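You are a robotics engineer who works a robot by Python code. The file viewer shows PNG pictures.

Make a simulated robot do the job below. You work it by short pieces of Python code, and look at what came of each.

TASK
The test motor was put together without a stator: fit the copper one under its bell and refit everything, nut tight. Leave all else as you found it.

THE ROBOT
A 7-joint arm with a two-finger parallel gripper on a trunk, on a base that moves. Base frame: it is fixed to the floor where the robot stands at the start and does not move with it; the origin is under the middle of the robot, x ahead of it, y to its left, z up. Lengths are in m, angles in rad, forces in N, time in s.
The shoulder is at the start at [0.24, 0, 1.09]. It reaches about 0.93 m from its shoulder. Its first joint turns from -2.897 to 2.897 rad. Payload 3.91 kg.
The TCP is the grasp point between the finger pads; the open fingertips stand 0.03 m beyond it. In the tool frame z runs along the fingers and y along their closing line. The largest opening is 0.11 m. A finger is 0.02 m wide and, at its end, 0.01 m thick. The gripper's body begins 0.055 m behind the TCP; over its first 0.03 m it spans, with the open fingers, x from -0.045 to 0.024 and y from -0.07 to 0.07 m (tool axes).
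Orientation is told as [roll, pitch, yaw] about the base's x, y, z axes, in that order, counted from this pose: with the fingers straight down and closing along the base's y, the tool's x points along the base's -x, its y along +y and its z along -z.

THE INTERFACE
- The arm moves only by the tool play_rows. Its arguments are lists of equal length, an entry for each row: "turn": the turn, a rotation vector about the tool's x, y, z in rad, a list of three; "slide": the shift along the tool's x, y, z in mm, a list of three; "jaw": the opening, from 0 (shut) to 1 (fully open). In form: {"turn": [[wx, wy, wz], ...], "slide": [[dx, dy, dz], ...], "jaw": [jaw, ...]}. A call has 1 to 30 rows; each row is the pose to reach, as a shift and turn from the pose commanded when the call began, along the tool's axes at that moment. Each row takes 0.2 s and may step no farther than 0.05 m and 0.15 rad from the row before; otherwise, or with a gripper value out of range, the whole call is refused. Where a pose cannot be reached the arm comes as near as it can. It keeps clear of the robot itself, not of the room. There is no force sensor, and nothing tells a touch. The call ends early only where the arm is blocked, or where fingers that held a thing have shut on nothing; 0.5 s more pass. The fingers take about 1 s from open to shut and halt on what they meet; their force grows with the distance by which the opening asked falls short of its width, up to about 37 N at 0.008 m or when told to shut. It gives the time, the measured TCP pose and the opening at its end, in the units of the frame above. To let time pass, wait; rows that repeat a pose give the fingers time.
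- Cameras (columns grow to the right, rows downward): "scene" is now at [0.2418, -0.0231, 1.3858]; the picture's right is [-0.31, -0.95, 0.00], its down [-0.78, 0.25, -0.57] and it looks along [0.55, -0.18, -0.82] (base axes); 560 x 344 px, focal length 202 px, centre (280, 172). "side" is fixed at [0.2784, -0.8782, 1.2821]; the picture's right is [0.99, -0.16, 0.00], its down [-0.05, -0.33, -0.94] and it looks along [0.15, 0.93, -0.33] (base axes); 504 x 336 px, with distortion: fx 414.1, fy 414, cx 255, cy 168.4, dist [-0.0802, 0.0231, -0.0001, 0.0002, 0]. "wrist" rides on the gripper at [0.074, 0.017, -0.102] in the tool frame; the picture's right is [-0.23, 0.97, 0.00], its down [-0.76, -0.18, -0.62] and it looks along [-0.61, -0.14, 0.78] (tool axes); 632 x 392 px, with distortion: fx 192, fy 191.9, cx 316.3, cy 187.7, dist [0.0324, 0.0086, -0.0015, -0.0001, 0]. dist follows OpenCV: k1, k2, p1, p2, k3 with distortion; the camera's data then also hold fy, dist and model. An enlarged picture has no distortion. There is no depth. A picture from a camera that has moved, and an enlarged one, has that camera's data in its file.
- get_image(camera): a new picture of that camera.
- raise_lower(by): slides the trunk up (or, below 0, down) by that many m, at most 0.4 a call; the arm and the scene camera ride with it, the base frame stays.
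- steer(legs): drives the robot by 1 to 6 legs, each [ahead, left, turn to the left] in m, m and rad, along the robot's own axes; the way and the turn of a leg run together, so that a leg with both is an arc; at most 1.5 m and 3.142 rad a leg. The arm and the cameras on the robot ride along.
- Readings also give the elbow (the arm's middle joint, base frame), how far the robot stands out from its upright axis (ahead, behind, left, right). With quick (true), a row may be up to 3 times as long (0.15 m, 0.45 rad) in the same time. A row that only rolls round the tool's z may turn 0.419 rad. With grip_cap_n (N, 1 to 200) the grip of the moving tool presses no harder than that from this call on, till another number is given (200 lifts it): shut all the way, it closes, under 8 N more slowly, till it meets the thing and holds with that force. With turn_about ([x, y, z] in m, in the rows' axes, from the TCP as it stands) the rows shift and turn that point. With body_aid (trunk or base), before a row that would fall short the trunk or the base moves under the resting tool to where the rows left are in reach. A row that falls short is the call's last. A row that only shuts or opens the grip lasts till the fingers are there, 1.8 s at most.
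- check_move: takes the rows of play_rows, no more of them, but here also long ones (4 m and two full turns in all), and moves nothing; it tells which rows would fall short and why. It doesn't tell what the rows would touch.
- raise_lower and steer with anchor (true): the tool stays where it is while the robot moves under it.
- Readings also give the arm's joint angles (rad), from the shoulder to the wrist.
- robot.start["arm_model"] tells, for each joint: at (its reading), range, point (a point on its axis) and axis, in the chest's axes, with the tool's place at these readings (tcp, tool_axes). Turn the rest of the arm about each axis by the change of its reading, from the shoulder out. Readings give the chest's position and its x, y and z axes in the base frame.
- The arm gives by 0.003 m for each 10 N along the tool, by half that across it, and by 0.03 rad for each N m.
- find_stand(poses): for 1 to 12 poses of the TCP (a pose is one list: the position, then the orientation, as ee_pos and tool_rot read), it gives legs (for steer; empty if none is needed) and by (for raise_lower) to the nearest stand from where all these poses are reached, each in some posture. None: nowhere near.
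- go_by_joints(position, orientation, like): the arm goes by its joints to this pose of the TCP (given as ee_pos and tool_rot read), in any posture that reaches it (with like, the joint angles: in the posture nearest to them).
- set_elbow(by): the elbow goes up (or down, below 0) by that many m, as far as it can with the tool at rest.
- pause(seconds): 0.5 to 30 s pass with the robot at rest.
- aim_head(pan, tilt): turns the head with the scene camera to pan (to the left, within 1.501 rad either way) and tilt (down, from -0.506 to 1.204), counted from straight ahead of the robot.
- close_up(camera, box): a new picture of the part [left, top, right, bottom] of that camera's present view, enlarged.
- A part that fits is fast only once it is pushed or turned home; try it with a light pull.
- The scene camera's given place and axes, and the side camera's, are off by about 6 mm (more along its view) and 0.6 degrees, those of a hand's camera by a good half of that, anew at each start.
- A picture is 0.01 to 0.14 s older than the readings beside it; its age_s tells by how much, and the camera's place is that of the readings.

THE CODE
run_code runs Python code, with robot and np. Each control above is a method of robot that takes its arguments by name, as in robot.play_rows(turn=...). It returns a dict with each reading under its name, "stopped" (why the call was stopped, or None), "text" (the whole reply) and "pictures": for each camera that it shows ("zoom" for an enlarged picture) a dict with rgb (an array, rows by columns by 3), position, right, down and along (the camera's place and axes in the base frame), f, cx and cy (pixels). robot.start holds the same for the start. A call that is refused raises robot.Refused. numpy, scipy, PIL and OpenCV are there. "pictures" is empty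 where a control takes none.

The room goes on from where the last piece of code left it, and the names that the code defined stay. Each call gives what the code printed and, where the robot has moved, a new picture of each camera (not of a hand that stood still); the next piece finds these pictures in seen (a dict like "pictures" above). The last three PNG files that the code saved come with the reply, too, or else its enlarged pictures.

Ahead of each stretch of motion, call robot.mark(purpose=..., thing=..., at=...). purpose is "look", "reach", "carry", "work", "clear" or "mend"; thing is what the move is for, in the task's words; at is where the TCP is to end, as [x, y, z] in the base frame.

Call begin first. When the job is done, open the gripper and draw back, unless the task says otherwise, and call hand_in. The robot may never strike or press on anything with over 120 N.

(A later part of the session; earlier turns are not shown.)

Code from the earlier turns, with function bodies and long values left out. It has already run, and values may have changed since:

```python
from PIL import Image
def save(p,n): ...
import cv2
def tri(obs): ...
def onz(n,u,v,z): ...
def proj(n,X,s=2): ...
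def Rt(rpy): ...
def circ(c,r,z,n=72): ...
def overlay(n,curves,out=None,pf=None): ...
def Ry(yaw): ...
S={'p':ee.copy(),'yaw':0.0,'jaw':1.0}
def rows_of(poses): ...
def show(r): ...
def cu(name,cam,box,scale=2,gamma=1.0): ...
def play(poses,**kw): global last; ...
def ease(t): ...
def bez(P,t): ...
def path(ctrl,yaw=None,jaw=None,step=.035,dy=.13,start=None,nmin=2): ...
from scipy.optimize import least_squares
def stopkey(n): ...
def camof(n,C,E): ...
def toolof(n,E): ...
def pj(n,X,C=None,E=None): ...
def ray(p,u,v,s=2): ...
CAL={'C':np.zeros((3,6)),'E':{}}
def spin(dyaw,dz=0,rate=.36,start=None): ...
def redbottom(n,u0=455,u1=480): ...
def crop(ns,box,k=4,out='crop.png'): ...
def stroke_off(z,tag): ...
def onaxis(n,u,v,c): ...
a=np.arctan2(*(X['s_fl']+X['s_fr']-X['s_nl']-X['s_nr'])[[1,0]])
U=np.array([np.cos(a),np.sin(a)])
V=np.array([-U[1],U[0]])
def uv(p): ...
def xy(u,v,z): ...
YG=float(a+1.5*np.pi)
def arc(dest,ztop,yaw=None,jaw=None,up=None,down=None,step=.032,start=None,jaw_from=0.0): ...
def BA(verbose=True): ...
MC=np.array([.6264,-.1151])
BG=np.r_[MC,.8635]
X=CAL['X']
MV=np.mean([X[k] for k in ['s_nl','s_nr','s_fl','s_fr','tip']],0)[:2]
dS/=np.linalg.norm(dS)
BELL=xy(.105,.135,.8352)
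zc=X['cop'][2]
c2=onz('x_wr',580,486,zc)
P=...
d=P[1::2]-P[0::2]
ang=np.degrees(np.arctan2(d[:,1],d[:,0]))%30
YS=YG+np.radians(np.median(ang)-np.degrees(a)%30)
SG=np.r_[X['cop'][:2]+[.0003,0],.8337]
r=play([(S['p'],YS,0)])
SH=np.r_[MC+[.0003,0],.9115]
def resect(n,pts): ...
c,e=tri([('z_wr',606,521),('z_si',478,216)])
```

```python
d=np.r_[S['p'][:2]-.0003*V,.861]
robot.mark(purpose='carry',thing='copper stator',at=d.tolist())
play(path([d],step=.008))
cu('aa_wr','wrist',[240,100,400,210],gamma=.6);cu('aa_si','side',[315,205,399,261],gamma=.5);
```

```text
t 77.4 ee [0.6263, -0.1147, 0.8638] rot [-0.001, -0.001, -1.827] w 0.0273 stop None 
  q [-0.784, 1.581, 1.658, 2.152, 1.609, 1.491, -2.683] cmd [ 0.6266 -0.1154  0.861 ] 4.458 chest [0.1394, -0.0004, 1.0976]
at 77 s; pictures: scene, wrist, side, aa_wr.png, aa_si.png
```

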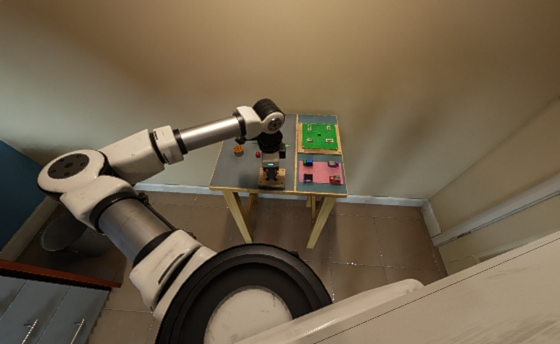

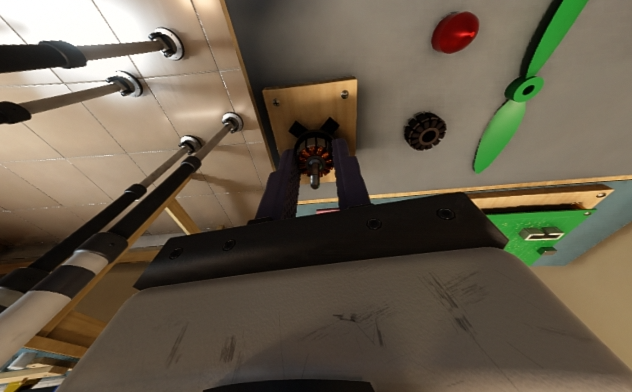

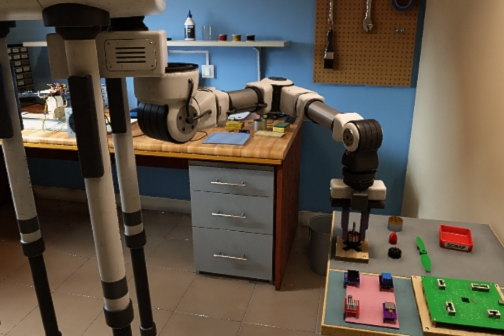

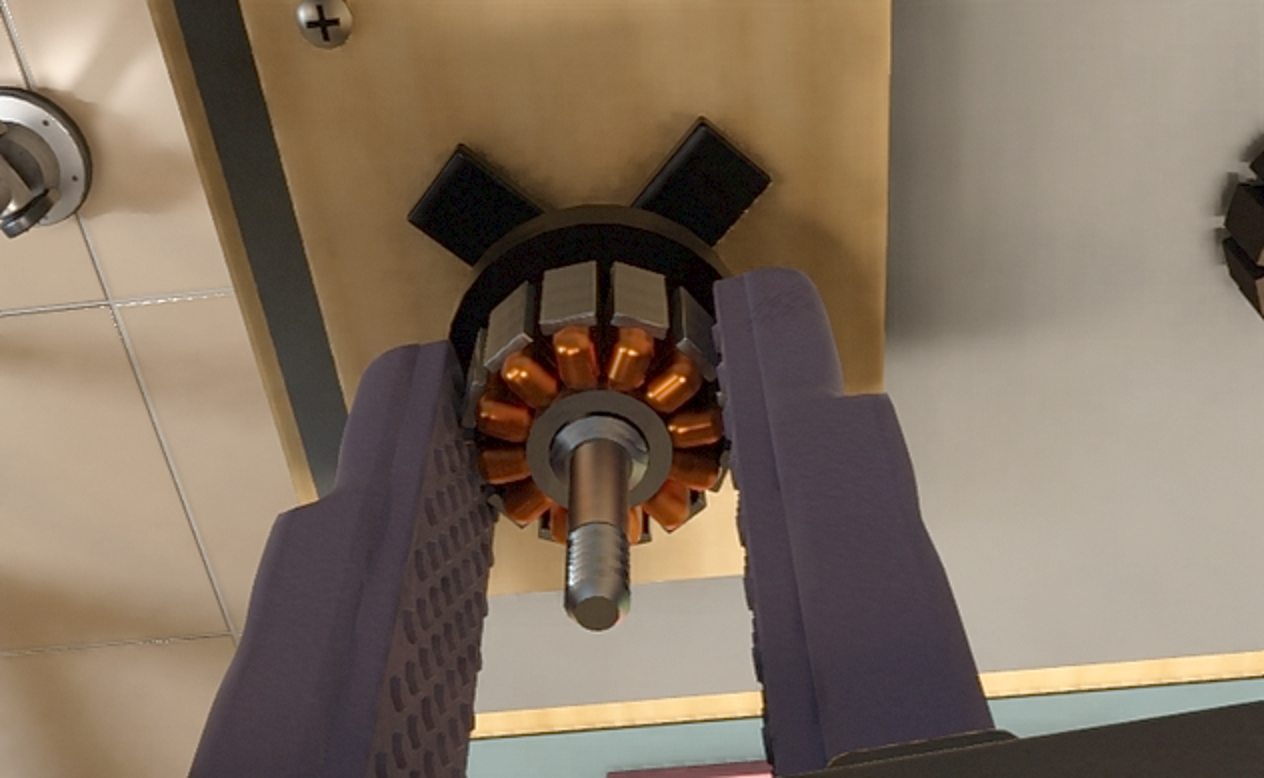

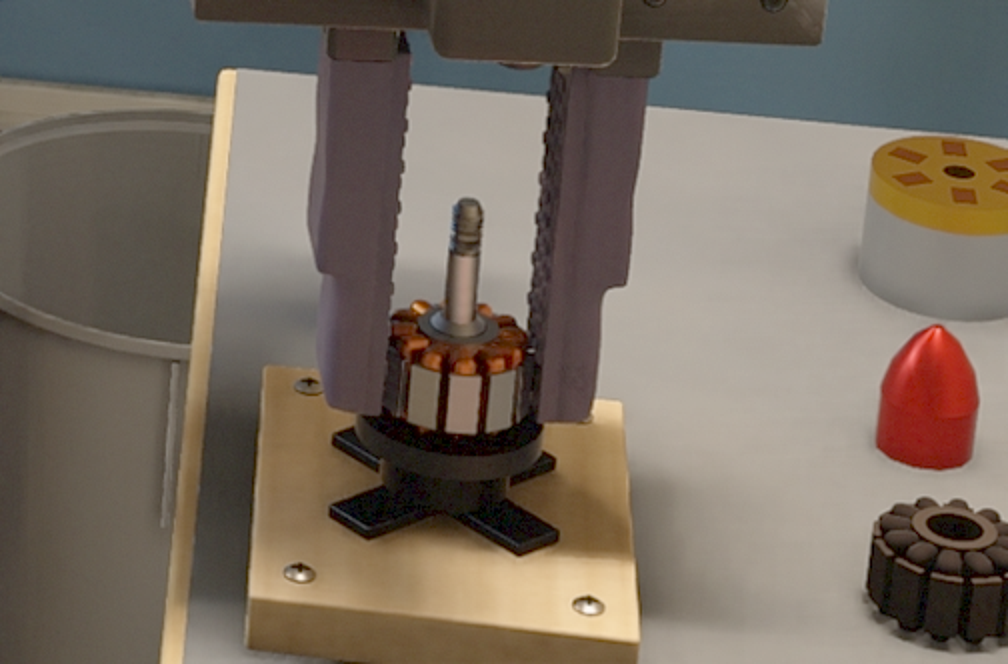

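```python
print('stator top',onaxis('aa_si',458,327,MV)[2],'disc',onaxis('x_si',446,455,MV+.0177*dS)[2],onaxis('x_si',454,367,MV-.0177*dS)[2])
d2=np.r_[S['p'][:2],.857]
robot.mark(purpose='work',thing='copper stator',at=d2.tolist())
play(path([d2],step=.003))
cu('ab_wr','wrist',[240,100,400,210],gamma=.6);cu('ab_si','side',[315,205,399,261],gamma=.5)
def shift(n1,n2,box):
    A=np.array(Image.open(n1+'.png').convert('L')).astype(np.float32);B=np.array(Image.open(n2+'.png').convert('L')).astype(np.float32)
    l,t,r,b=box;m=25
    R=cv2.matchTemplate(B[t-m:b+m,l-m:r+m],A[t:b,l:r],cv2.TM_CCOEFF_NORMED);j,i=np.unravel_index(R.argmax(),R.shape)
    f=lambda a,b,c:(a-c)/(2*(a-2*b+c))
    try: return round(float(i-m+f(*R[j,i-1:i+2])),2),round(float(j-m+f(*R[j-1:j+2,i])),2),round(float(R.max()),3)
    except TypeError: return i-m,j-m,R.max()
print('stator px',shift('aa_si','ab_si',(410,350,515,435)),'in hand',shift('aa_wr','ab_wr',(500,290,700,410)))
```

```text
stator top 0.847961601175092 disc 0.8303320250741115 0.8300972616163804
t 78.2 ee [0.6262, -0.1147, 0.8638] rot [0.004, -0.002, -1.826] w 0.0273 stop None 
  q [-0.785, 1.581, 1.658, 2.152, 1.611, 1.489, -2.683] cmd [ 0.6266 -0.1154  0.857 ] 4.458 chest [0.1393, -0.0003, 1.0976]
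stator px (-0.13, 0.05, 0.99) in hand (0.0, -0.01, 0.993)
at 78 s; pictures: scene, wrist, side, ab_wr.png, ab_si.png
```

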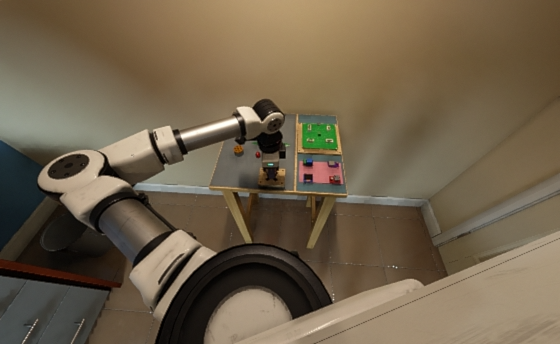

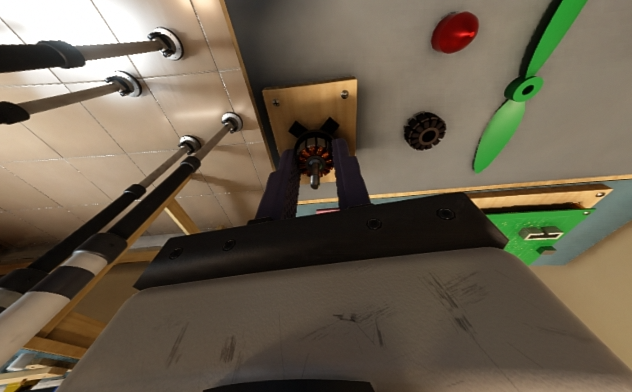

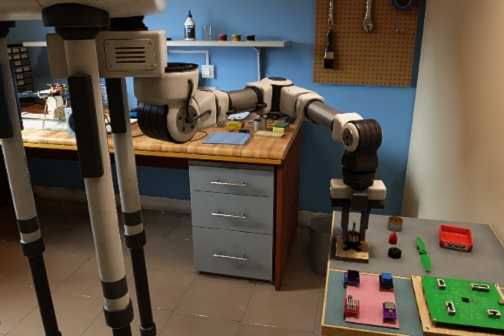

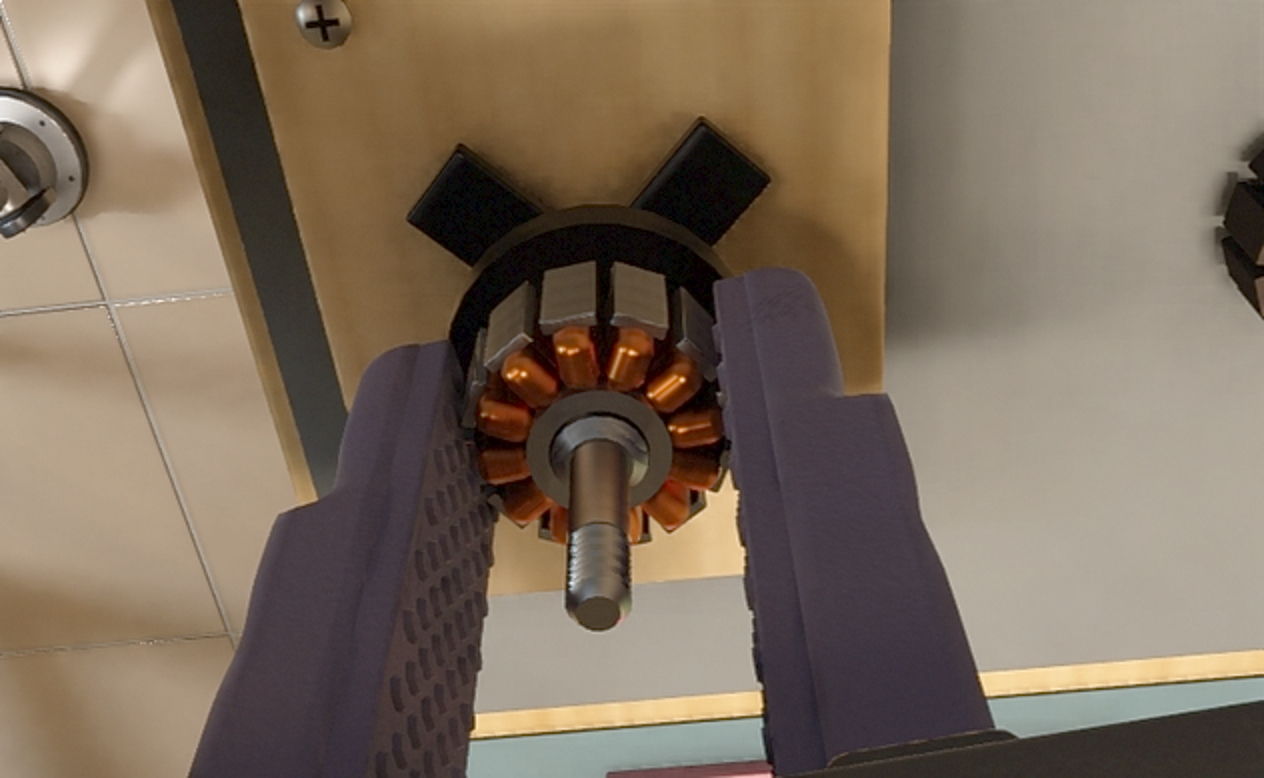

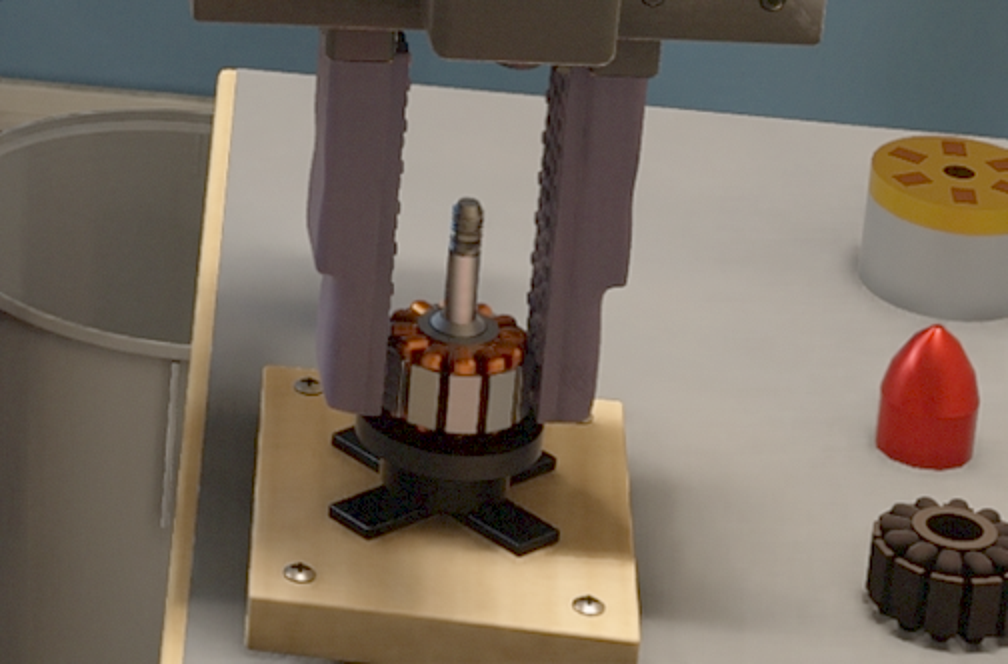

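```python
zt=onaxis('z_si',478,216,MV)[2];z1=onaxis('z_si',485,264.5,MV+.0143*dS)[2];z2=onaxis('z_si',481,323,MV+.0143*dS)[2];z3=onaxis('z_si',478,331,MV+.0118*dS)[2]
print('stator height',(zt-z1)*2+(z1-z2),zt-z3,zt,z1,z2,z3)
d3=np.r_[S['p'][:2],.8655]
robot.mark(purpose='work',thing='copper stator',at=d3.tolist())
play(path([d3],step=.005))
cu('ac_wr','wrist',[240,100,400,210],gamma=.6);cu('ac_si','side',[315,205,399,261],gamma=.5)
print('stator px',shift('aa_si','ac_si',(410,350,515,435)),'in hand',shift('aa_wr','ac_wr',(500,290,700,410)))
```

```text
stator height 0.01765187700845061 0.017656319586815572 0.8955012496999459 0.8925953996276796 0.8807552227637616 0.8778449301131304
t 79.1 ee [0.6266, -0.115, 0.8651] rot [-0.003, -0.002, -1.828] w 0.0273 stop None 
  q [-0.782, 1.585, 1.653, 2.149, 1.6, 1.494, -2.681] cmd [ 0.6266 -0.1154  0.8655] 4.458 chest [0.1392, 0.0001, 1.0965]
stator px (2.31, -5.81, 0.966) in hand (-0.05, -0.01, 0.991)
at 79 s; pictures: scene, wrist, side, ac_wr.png, ac_si.png
```

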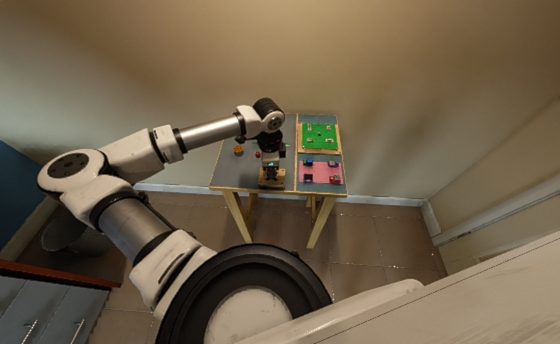

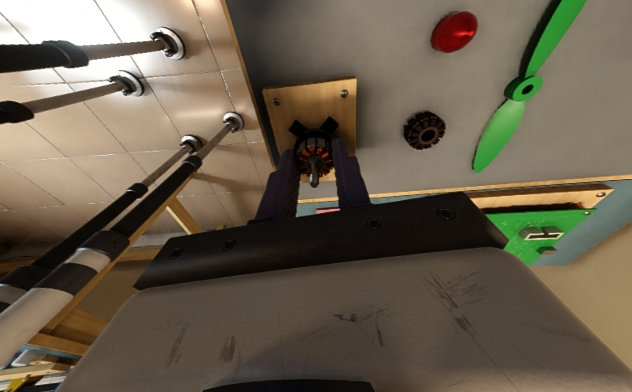

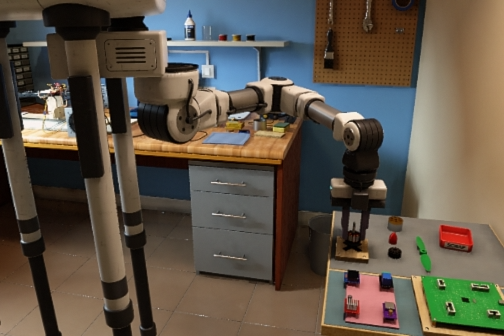

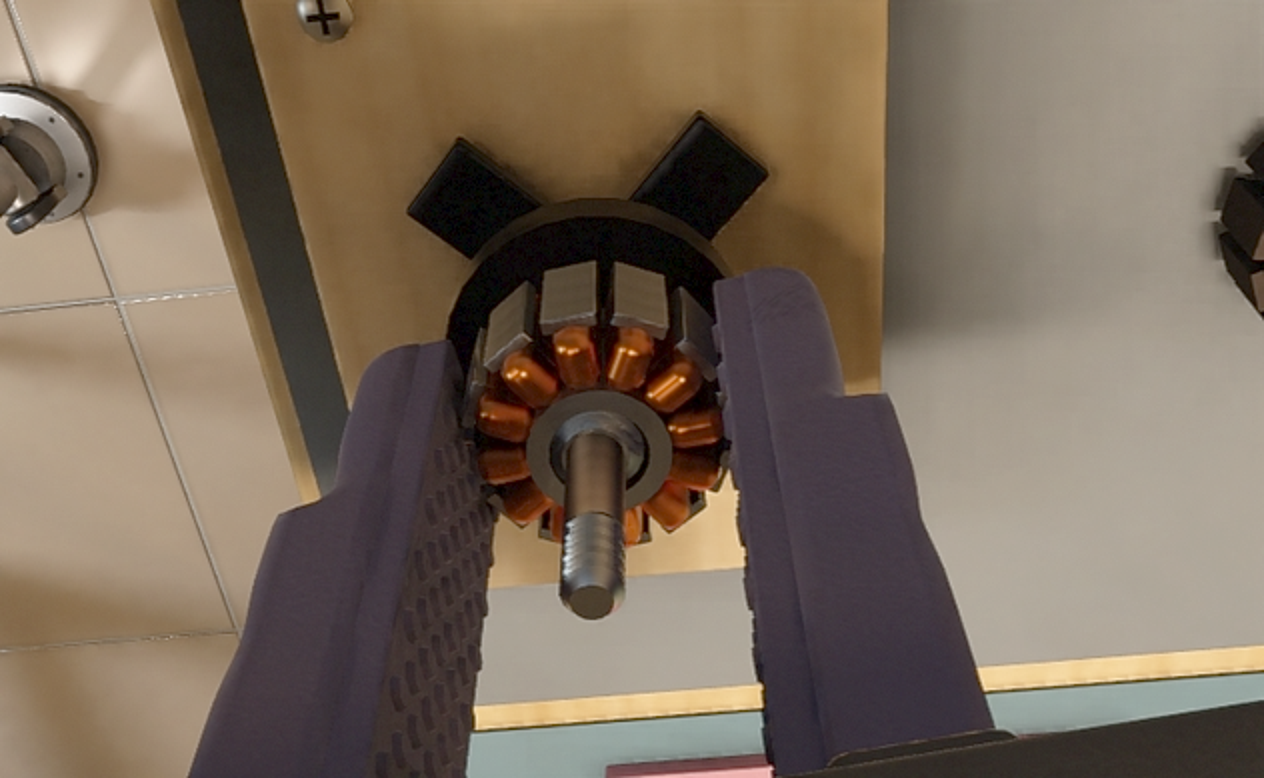

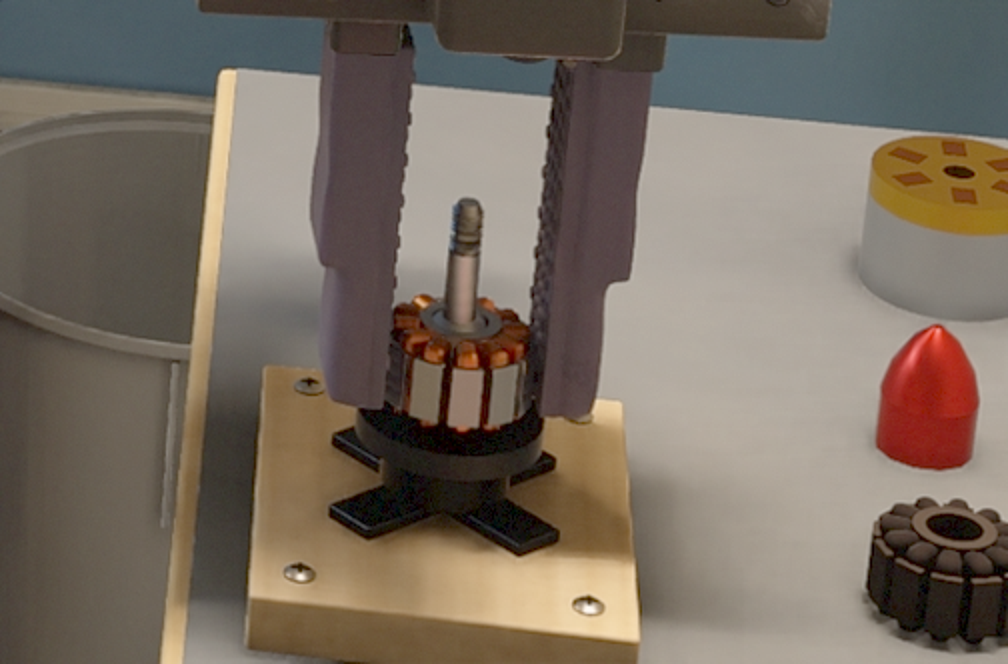

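```python
crop(['aa_wr','ab_wr','ac_wr'],[(520,380,680,520)]*3,3,'crop.png')
crop(['aa_si','ab_si','ac_si'],[(380,280,540,480)]*3,3,'crop2.png')
```

```text
at 79 s; pictures: crop.png, crop2.png
```

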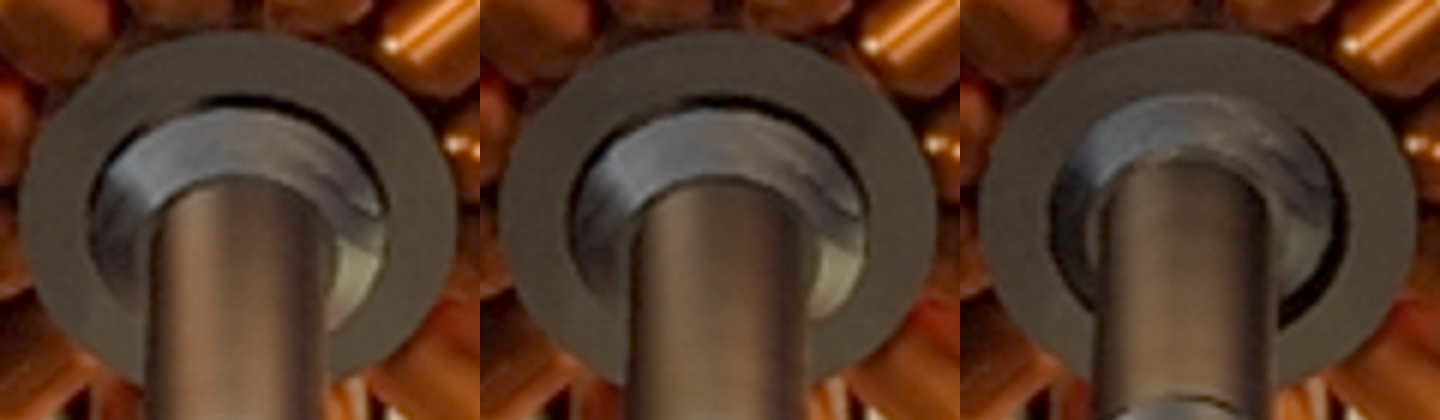

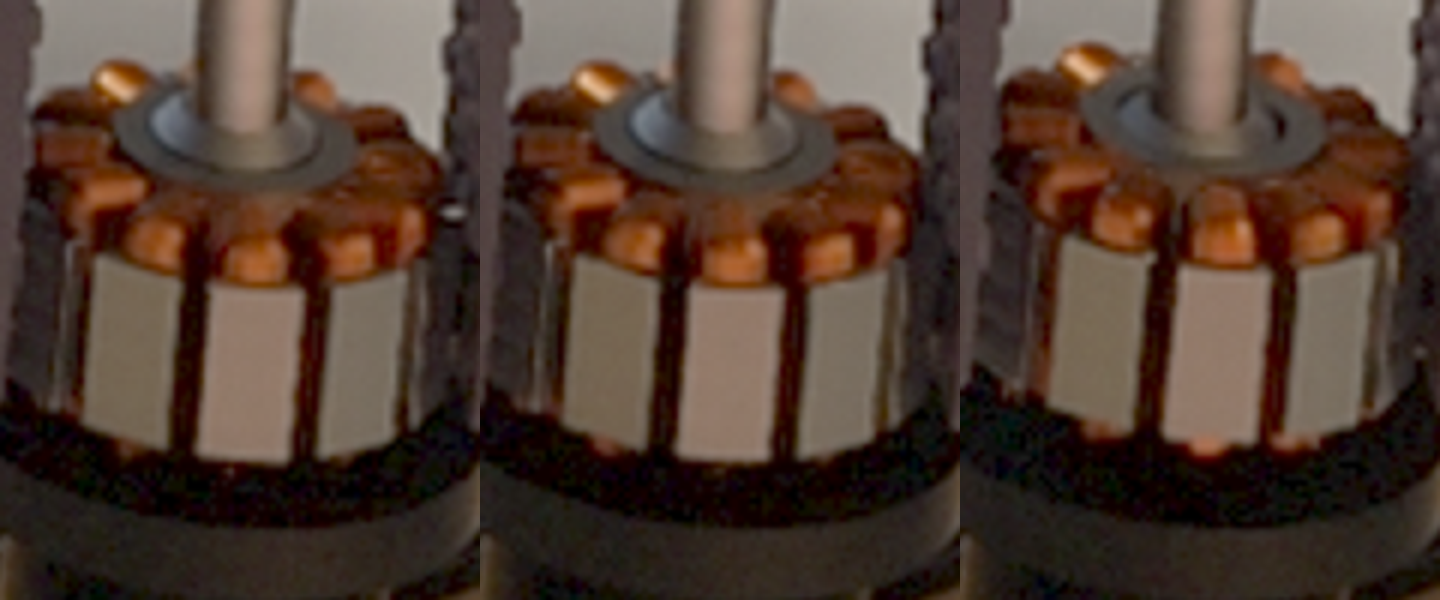

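```python
xyc=S['p'][:2]-.0002*U
robot.mark(purpose='work',thing='copper stator',at=np.r_[xyc,.8638].tolist())
ps=path([np.r_[xyc,.884]],step=.009)
ps+=path([np.r_[xyc,.8525]],step=.007,start=ps[-1])
play(ps)
cu('ad_wr','wrist',[240,100,400,210],gamma=.6);cu('ad_si','side',[315,205,399,261],gamma=.5)
print('stator px',shift('aa_si','ad_si',(410,350,515,435)),'in hand',shift('aa_wr','ad_wr',(500,290,700,410)))
```

```text
t 81.7 ee [0.6255, -0.1158, 0.8609] rot [0.0, 0.0, -1.828] w 0.0273 stop None 
  q [-0.782, 1.567, 1.662, 2.149, 1.623, 1.494, -2.683] cmd [ 0.6264 -0.1153  0.8525] 4.458 chest [0.139, 0.0007, 1.0981]
stator px (1.57, 0.86, 0.975) in hand (-0.26, 12.5, 0.944)
at 82 s; pictures: scene, wrist, side, ad_wr.png, ad_si.png
```

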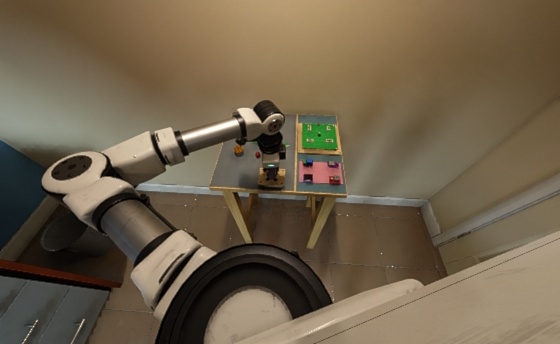

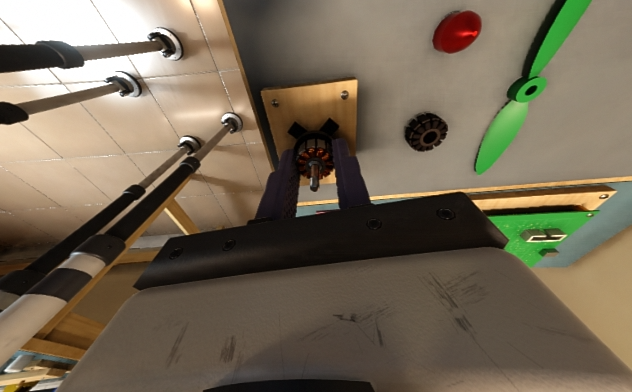

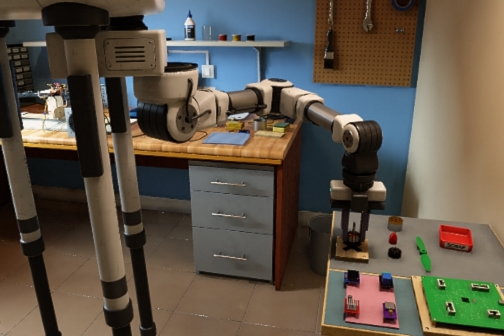

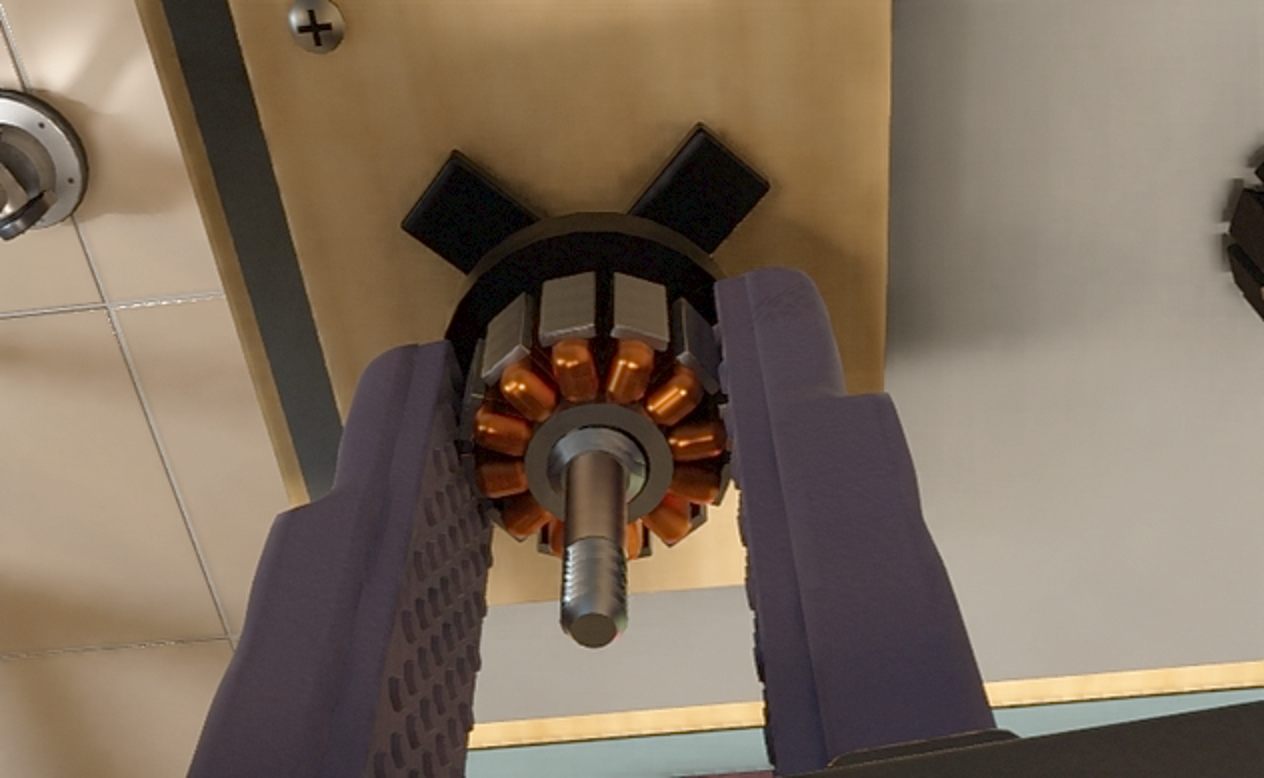

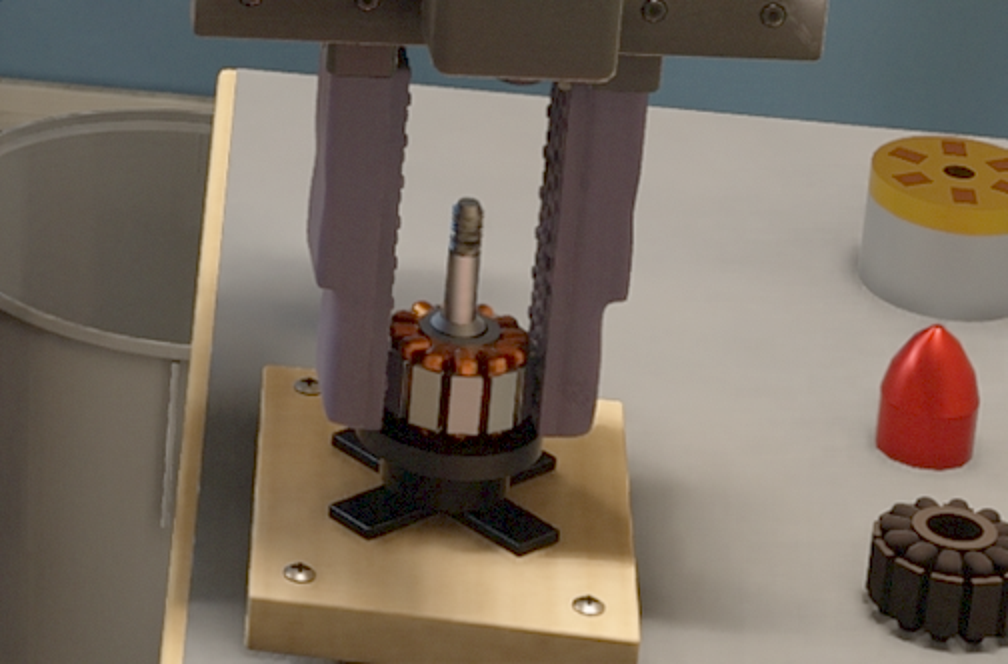

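```python
e=np.r_[S['p'][:2],.861]
robot.mark(purpose='clear',thing='copper stator',at=e.tolist())
play([(e,YS,0),(e,YS,.41)])
cu('ae_si','side',[315,205,399,261],gamma=.5)
print('stator px',shift('aa_si','ae_si',(410,350,515,435)))
BG2=BELL+[0,0,-.0005]
robot.mark(purpose='reach',thing='bell',at=BG2.tolist())
play(arc(BG2,.94,up=.907,down=.865,yaw=YG,jaw=.47,step=.03))
cu('af_wr','wrist',[240,100,400,210],gamma=.6);cu('af_si','side',[315,205,399,261],gamma=.5)
print('stator px',shift('aa_si','af_si',(410,350,515,435)),'bell in hand',shift('v0_wr','af_wr',(440,310,760,470)))
```

```text
t 82.4 ee [0.627, -0.1179, 0.861] rot [0.0, 0.0, -1.83] w 0.0454 stop None 
  q [-0.782, 1.571, 1.66, 2.152, 1.621, 1.494, -2.686] cmd [ 0.6264 -0.1153  0.861 ] 4.458 chest [0.1397, -0.0002, 1.0974]
stator px (1.65, 0.94, 0.976)
t 85.7 ee [0.7731, -0.0278, 0.8348] rot [0.001, 0.001, -1.946] w 0.0511 stop None 
  q [-0.782, 1.524, 1.674, 1.667, 1.63, 1.473, -2.087] cmd [ 0.774  -0.0278  0.8347] 4.337 chest [0.1397, -0.0001, 1.0977]
stator px (1.64, -0.91, 0.809) bell in hand (13.12, -7.84, 0.555)
at 86 s; pictures: scene, wrist, side, ae_si.png, af_wr.png, af_si.png
```

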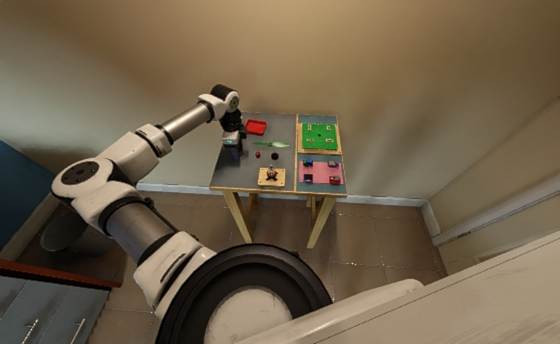

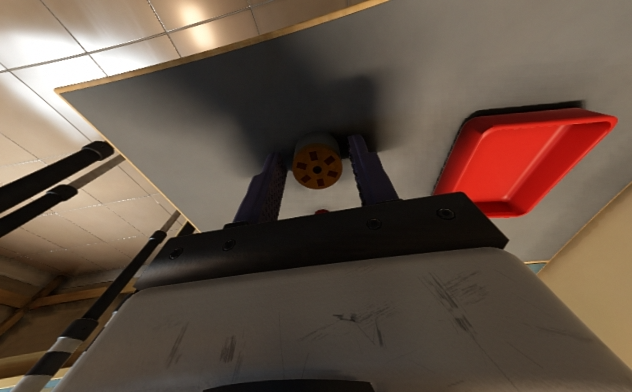

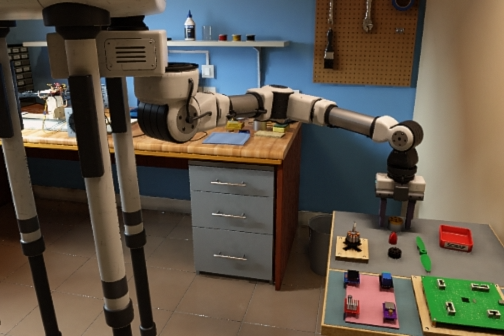

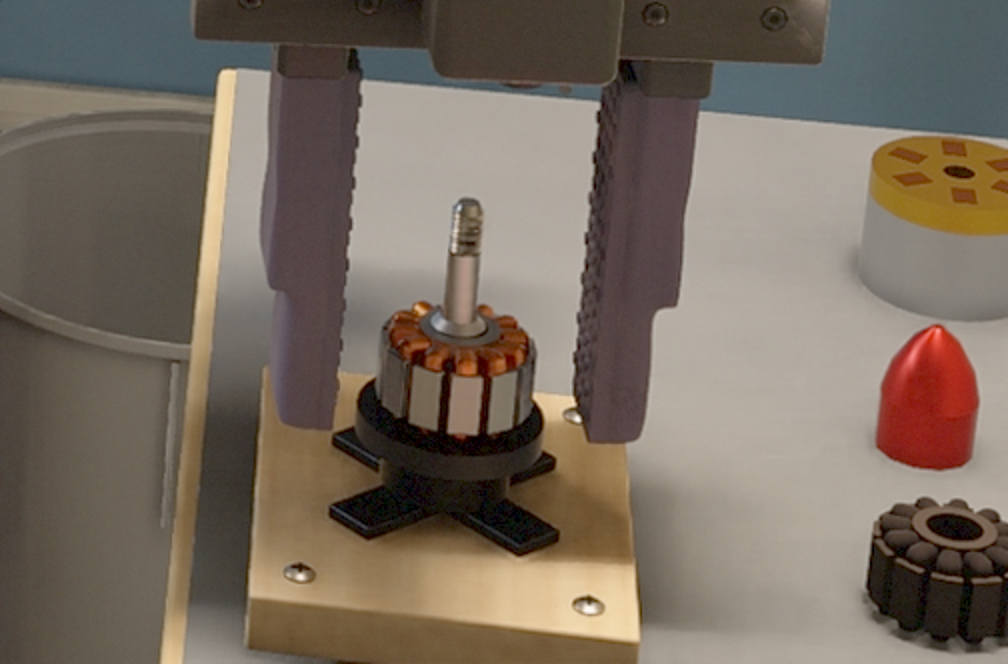

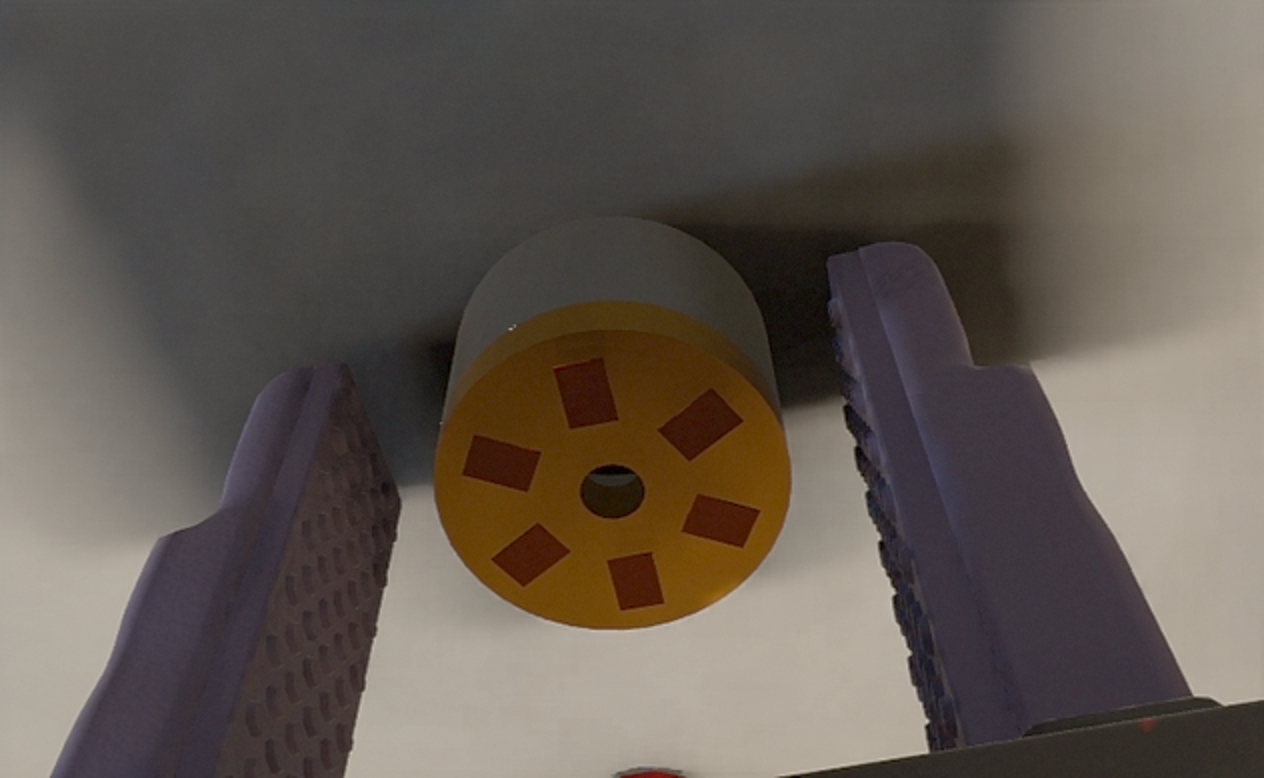

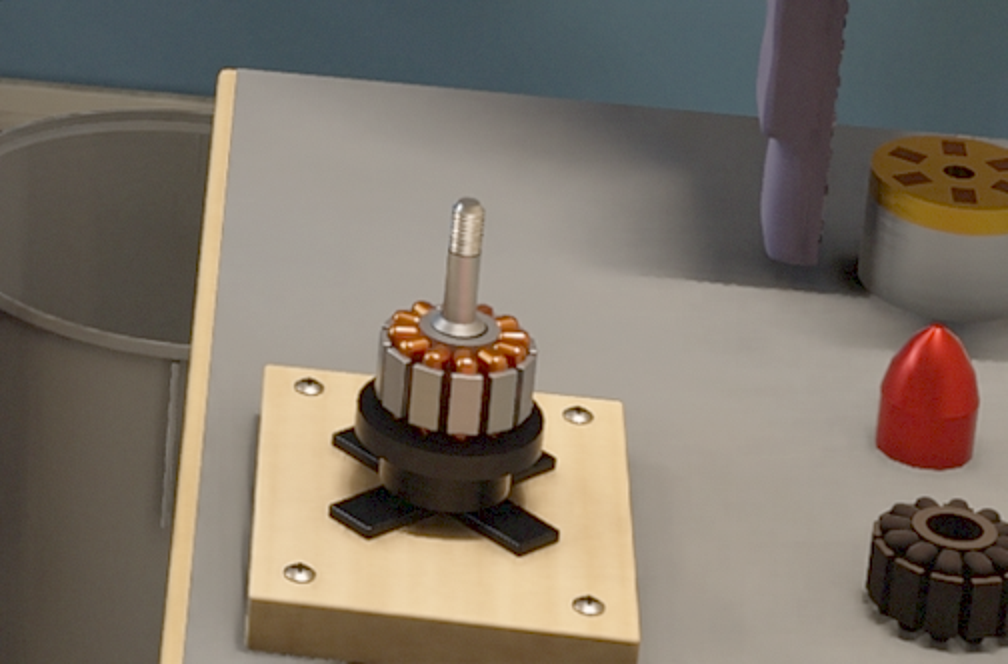

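```python
robot.mark(purpose='reach',thing='bell',at=BG2.tolist())
r=play([(S['p'],YG,0)])
assert .03<r['width']<.038
BH=np.r_[MC,.8915]
robot.mark(purpose='carry',thing='bell',at=BG.tolist())
play(arc(BH,.945,up=.855,down=.917,step=.028))
cu('ag_wr','wrist',[240,70,440,210],gamma=.6);cu('ag_si','side',[315,205,399,261],gamma=.5);cu('ag_sc','scene',[225,138,315,193],gamma=.6);
```

```text
t 86.8 ee [0.7732, -0.0276, 0.8347] rot [0.001, 0.001, -1.946] w 0.0346 stop None 
  q [-0.782, 1.524, 1.674, 1.667, 1.63, 1.473, -2.086] cmd [ 0.774  -0.0278  0.8347] 4.337 chest [0.1397, -0.0001, 1.0977]
t 90.1 ee [0.6252, -0.1157, 0.8922] rot [0.001, 0.001, -1.946] w 0.0346 stop None 
  q [-0.787, 1.614, 1.597, 2.157, 1.552, 1.525, -2.566] cmd [ 0.6264 -0.1151  0.8915] 4.337 chest [0.1397, 0.0, 1.0979]
at 90 s; pictures: scene, wrist, side, ag_wr.png, ag_si.png, ag_sc.png
```

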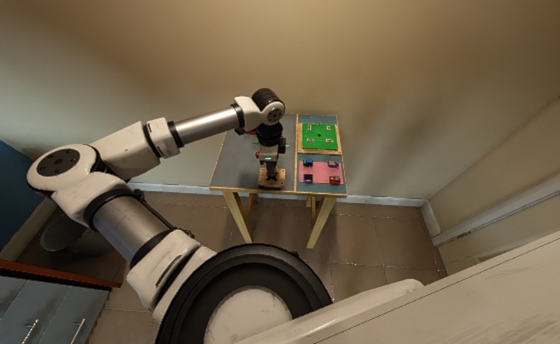

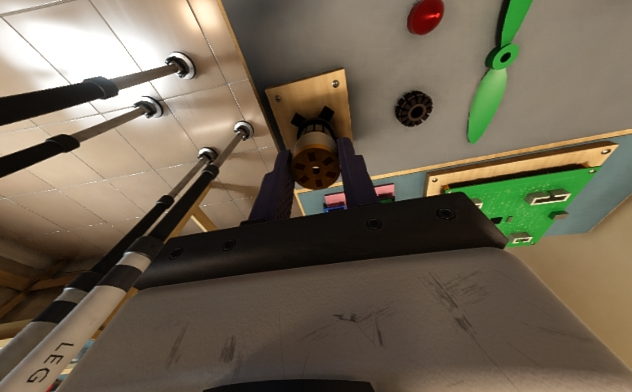

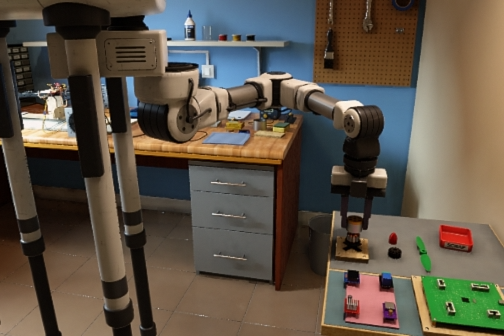

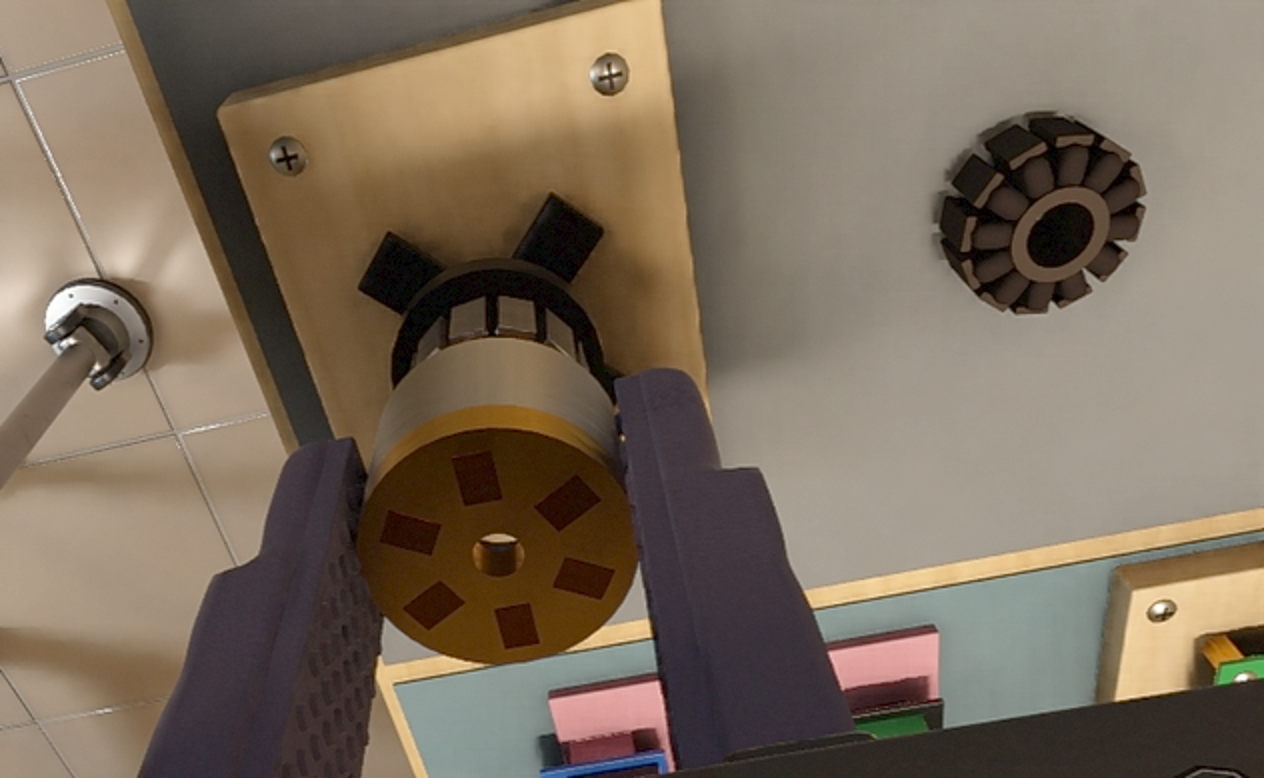

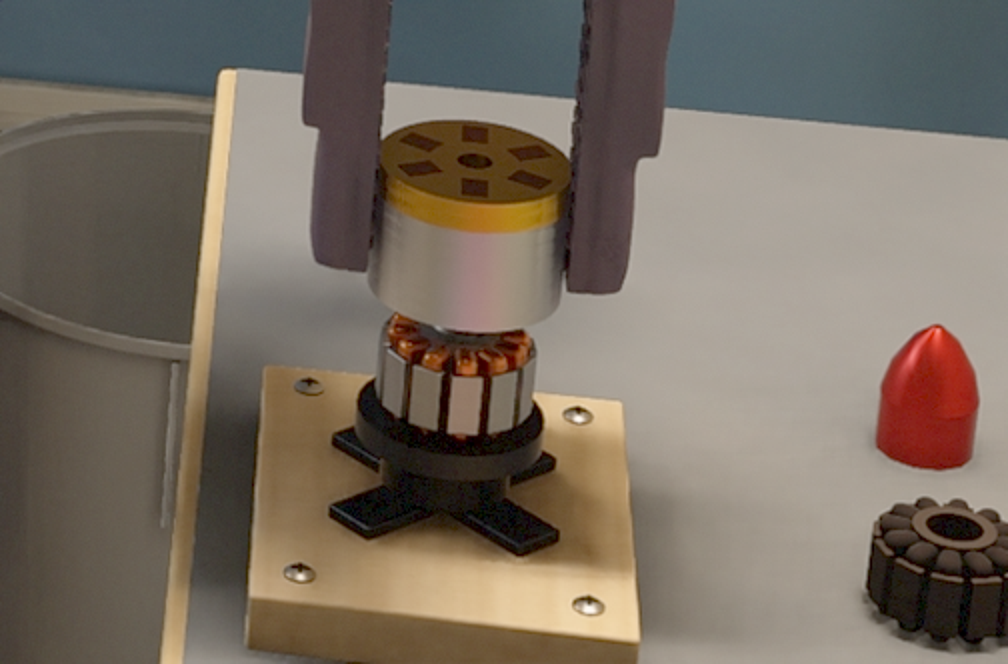

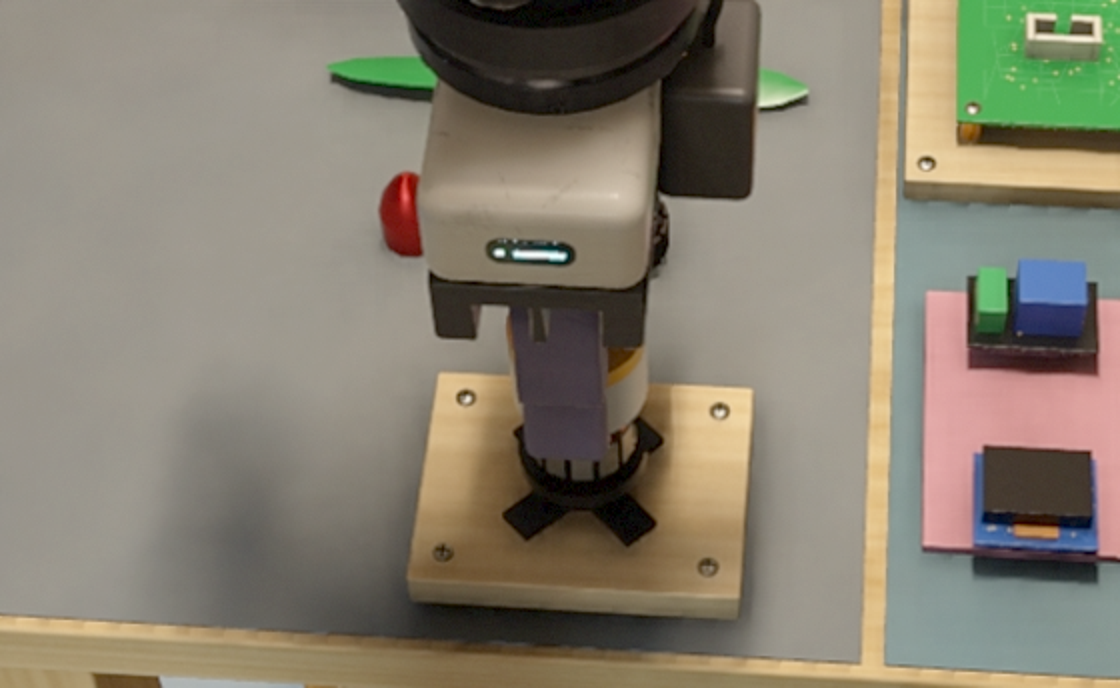

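```python
resect('ag_wr',[('s_nl',286,158),('s_fl',610,75),('c_nl',217,110),('blk',1061,234)])
c,e=tri([('ag_wr',498.5,555),('ag_si',475,161)]);print(c,e,'off u,v mm',1000*(c[:2]-MV)@U,1000*(c[:2]-MV)@V)
print('seated top',onaxis('u0_si',461,287,MV)[2])
```

```text
resect [-1.3   1.17 -0.43  0.76  0.86 -0.22] [ 0.1  0.4  1.3 -0.7 -1.   0.1 -1.   0.1 -1.9  1.7 -0.4  0.5  0.6 -0.1]
[ 0.6262 -0.1153  0.8829] [np.float64(0.1), np.float64(0.1)] off u,v mm 0.30711411110647896 -0.41457813999222126
seated top 0.8563900740295447
at 90 s; pictures: none, as the robot has not moved
```

```python
xyc=S['p'][:2]-.0003*U+.0004*V
robot.mark(purpose='carry',thing='bell',at=np.r_[xyc,.8645].tolist())
play(path([np.r_[xyc,.89],np.r_[xyc,.885],np.r_[xyc,.8612]],step=.006))
cu('ah_wr','wrist',[240,100,400,210],gamma=.6);cu('ah_si','side',[315,205,399,261],gamma=.6)
print('bell vs original seat px',shift('u0_si','ah_si',(385,295,535,365)),shift('u0_si','ah_si',(385,420,525,480)))
```

```text
t 92.2 ee [0.6274, -0.1155, 0.8616] rot [0.004, 0.0, -1.946] w 0.0346 stop None 
  q [-0.787, 1.571, 1.655, 2.155, 1.621, 1.499, -2.566] cmd [ 0.6263 -0.1146  0.8612] 4.337 chest [0.1395, 0.0, 1.0972]
bell vs original seat px (0.39, -0.28, 0.892) (1.43, -1.49, 0.989)
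at 92 s; pictures: scene, wrist, side, ah_wr.png, ah_si.png
```

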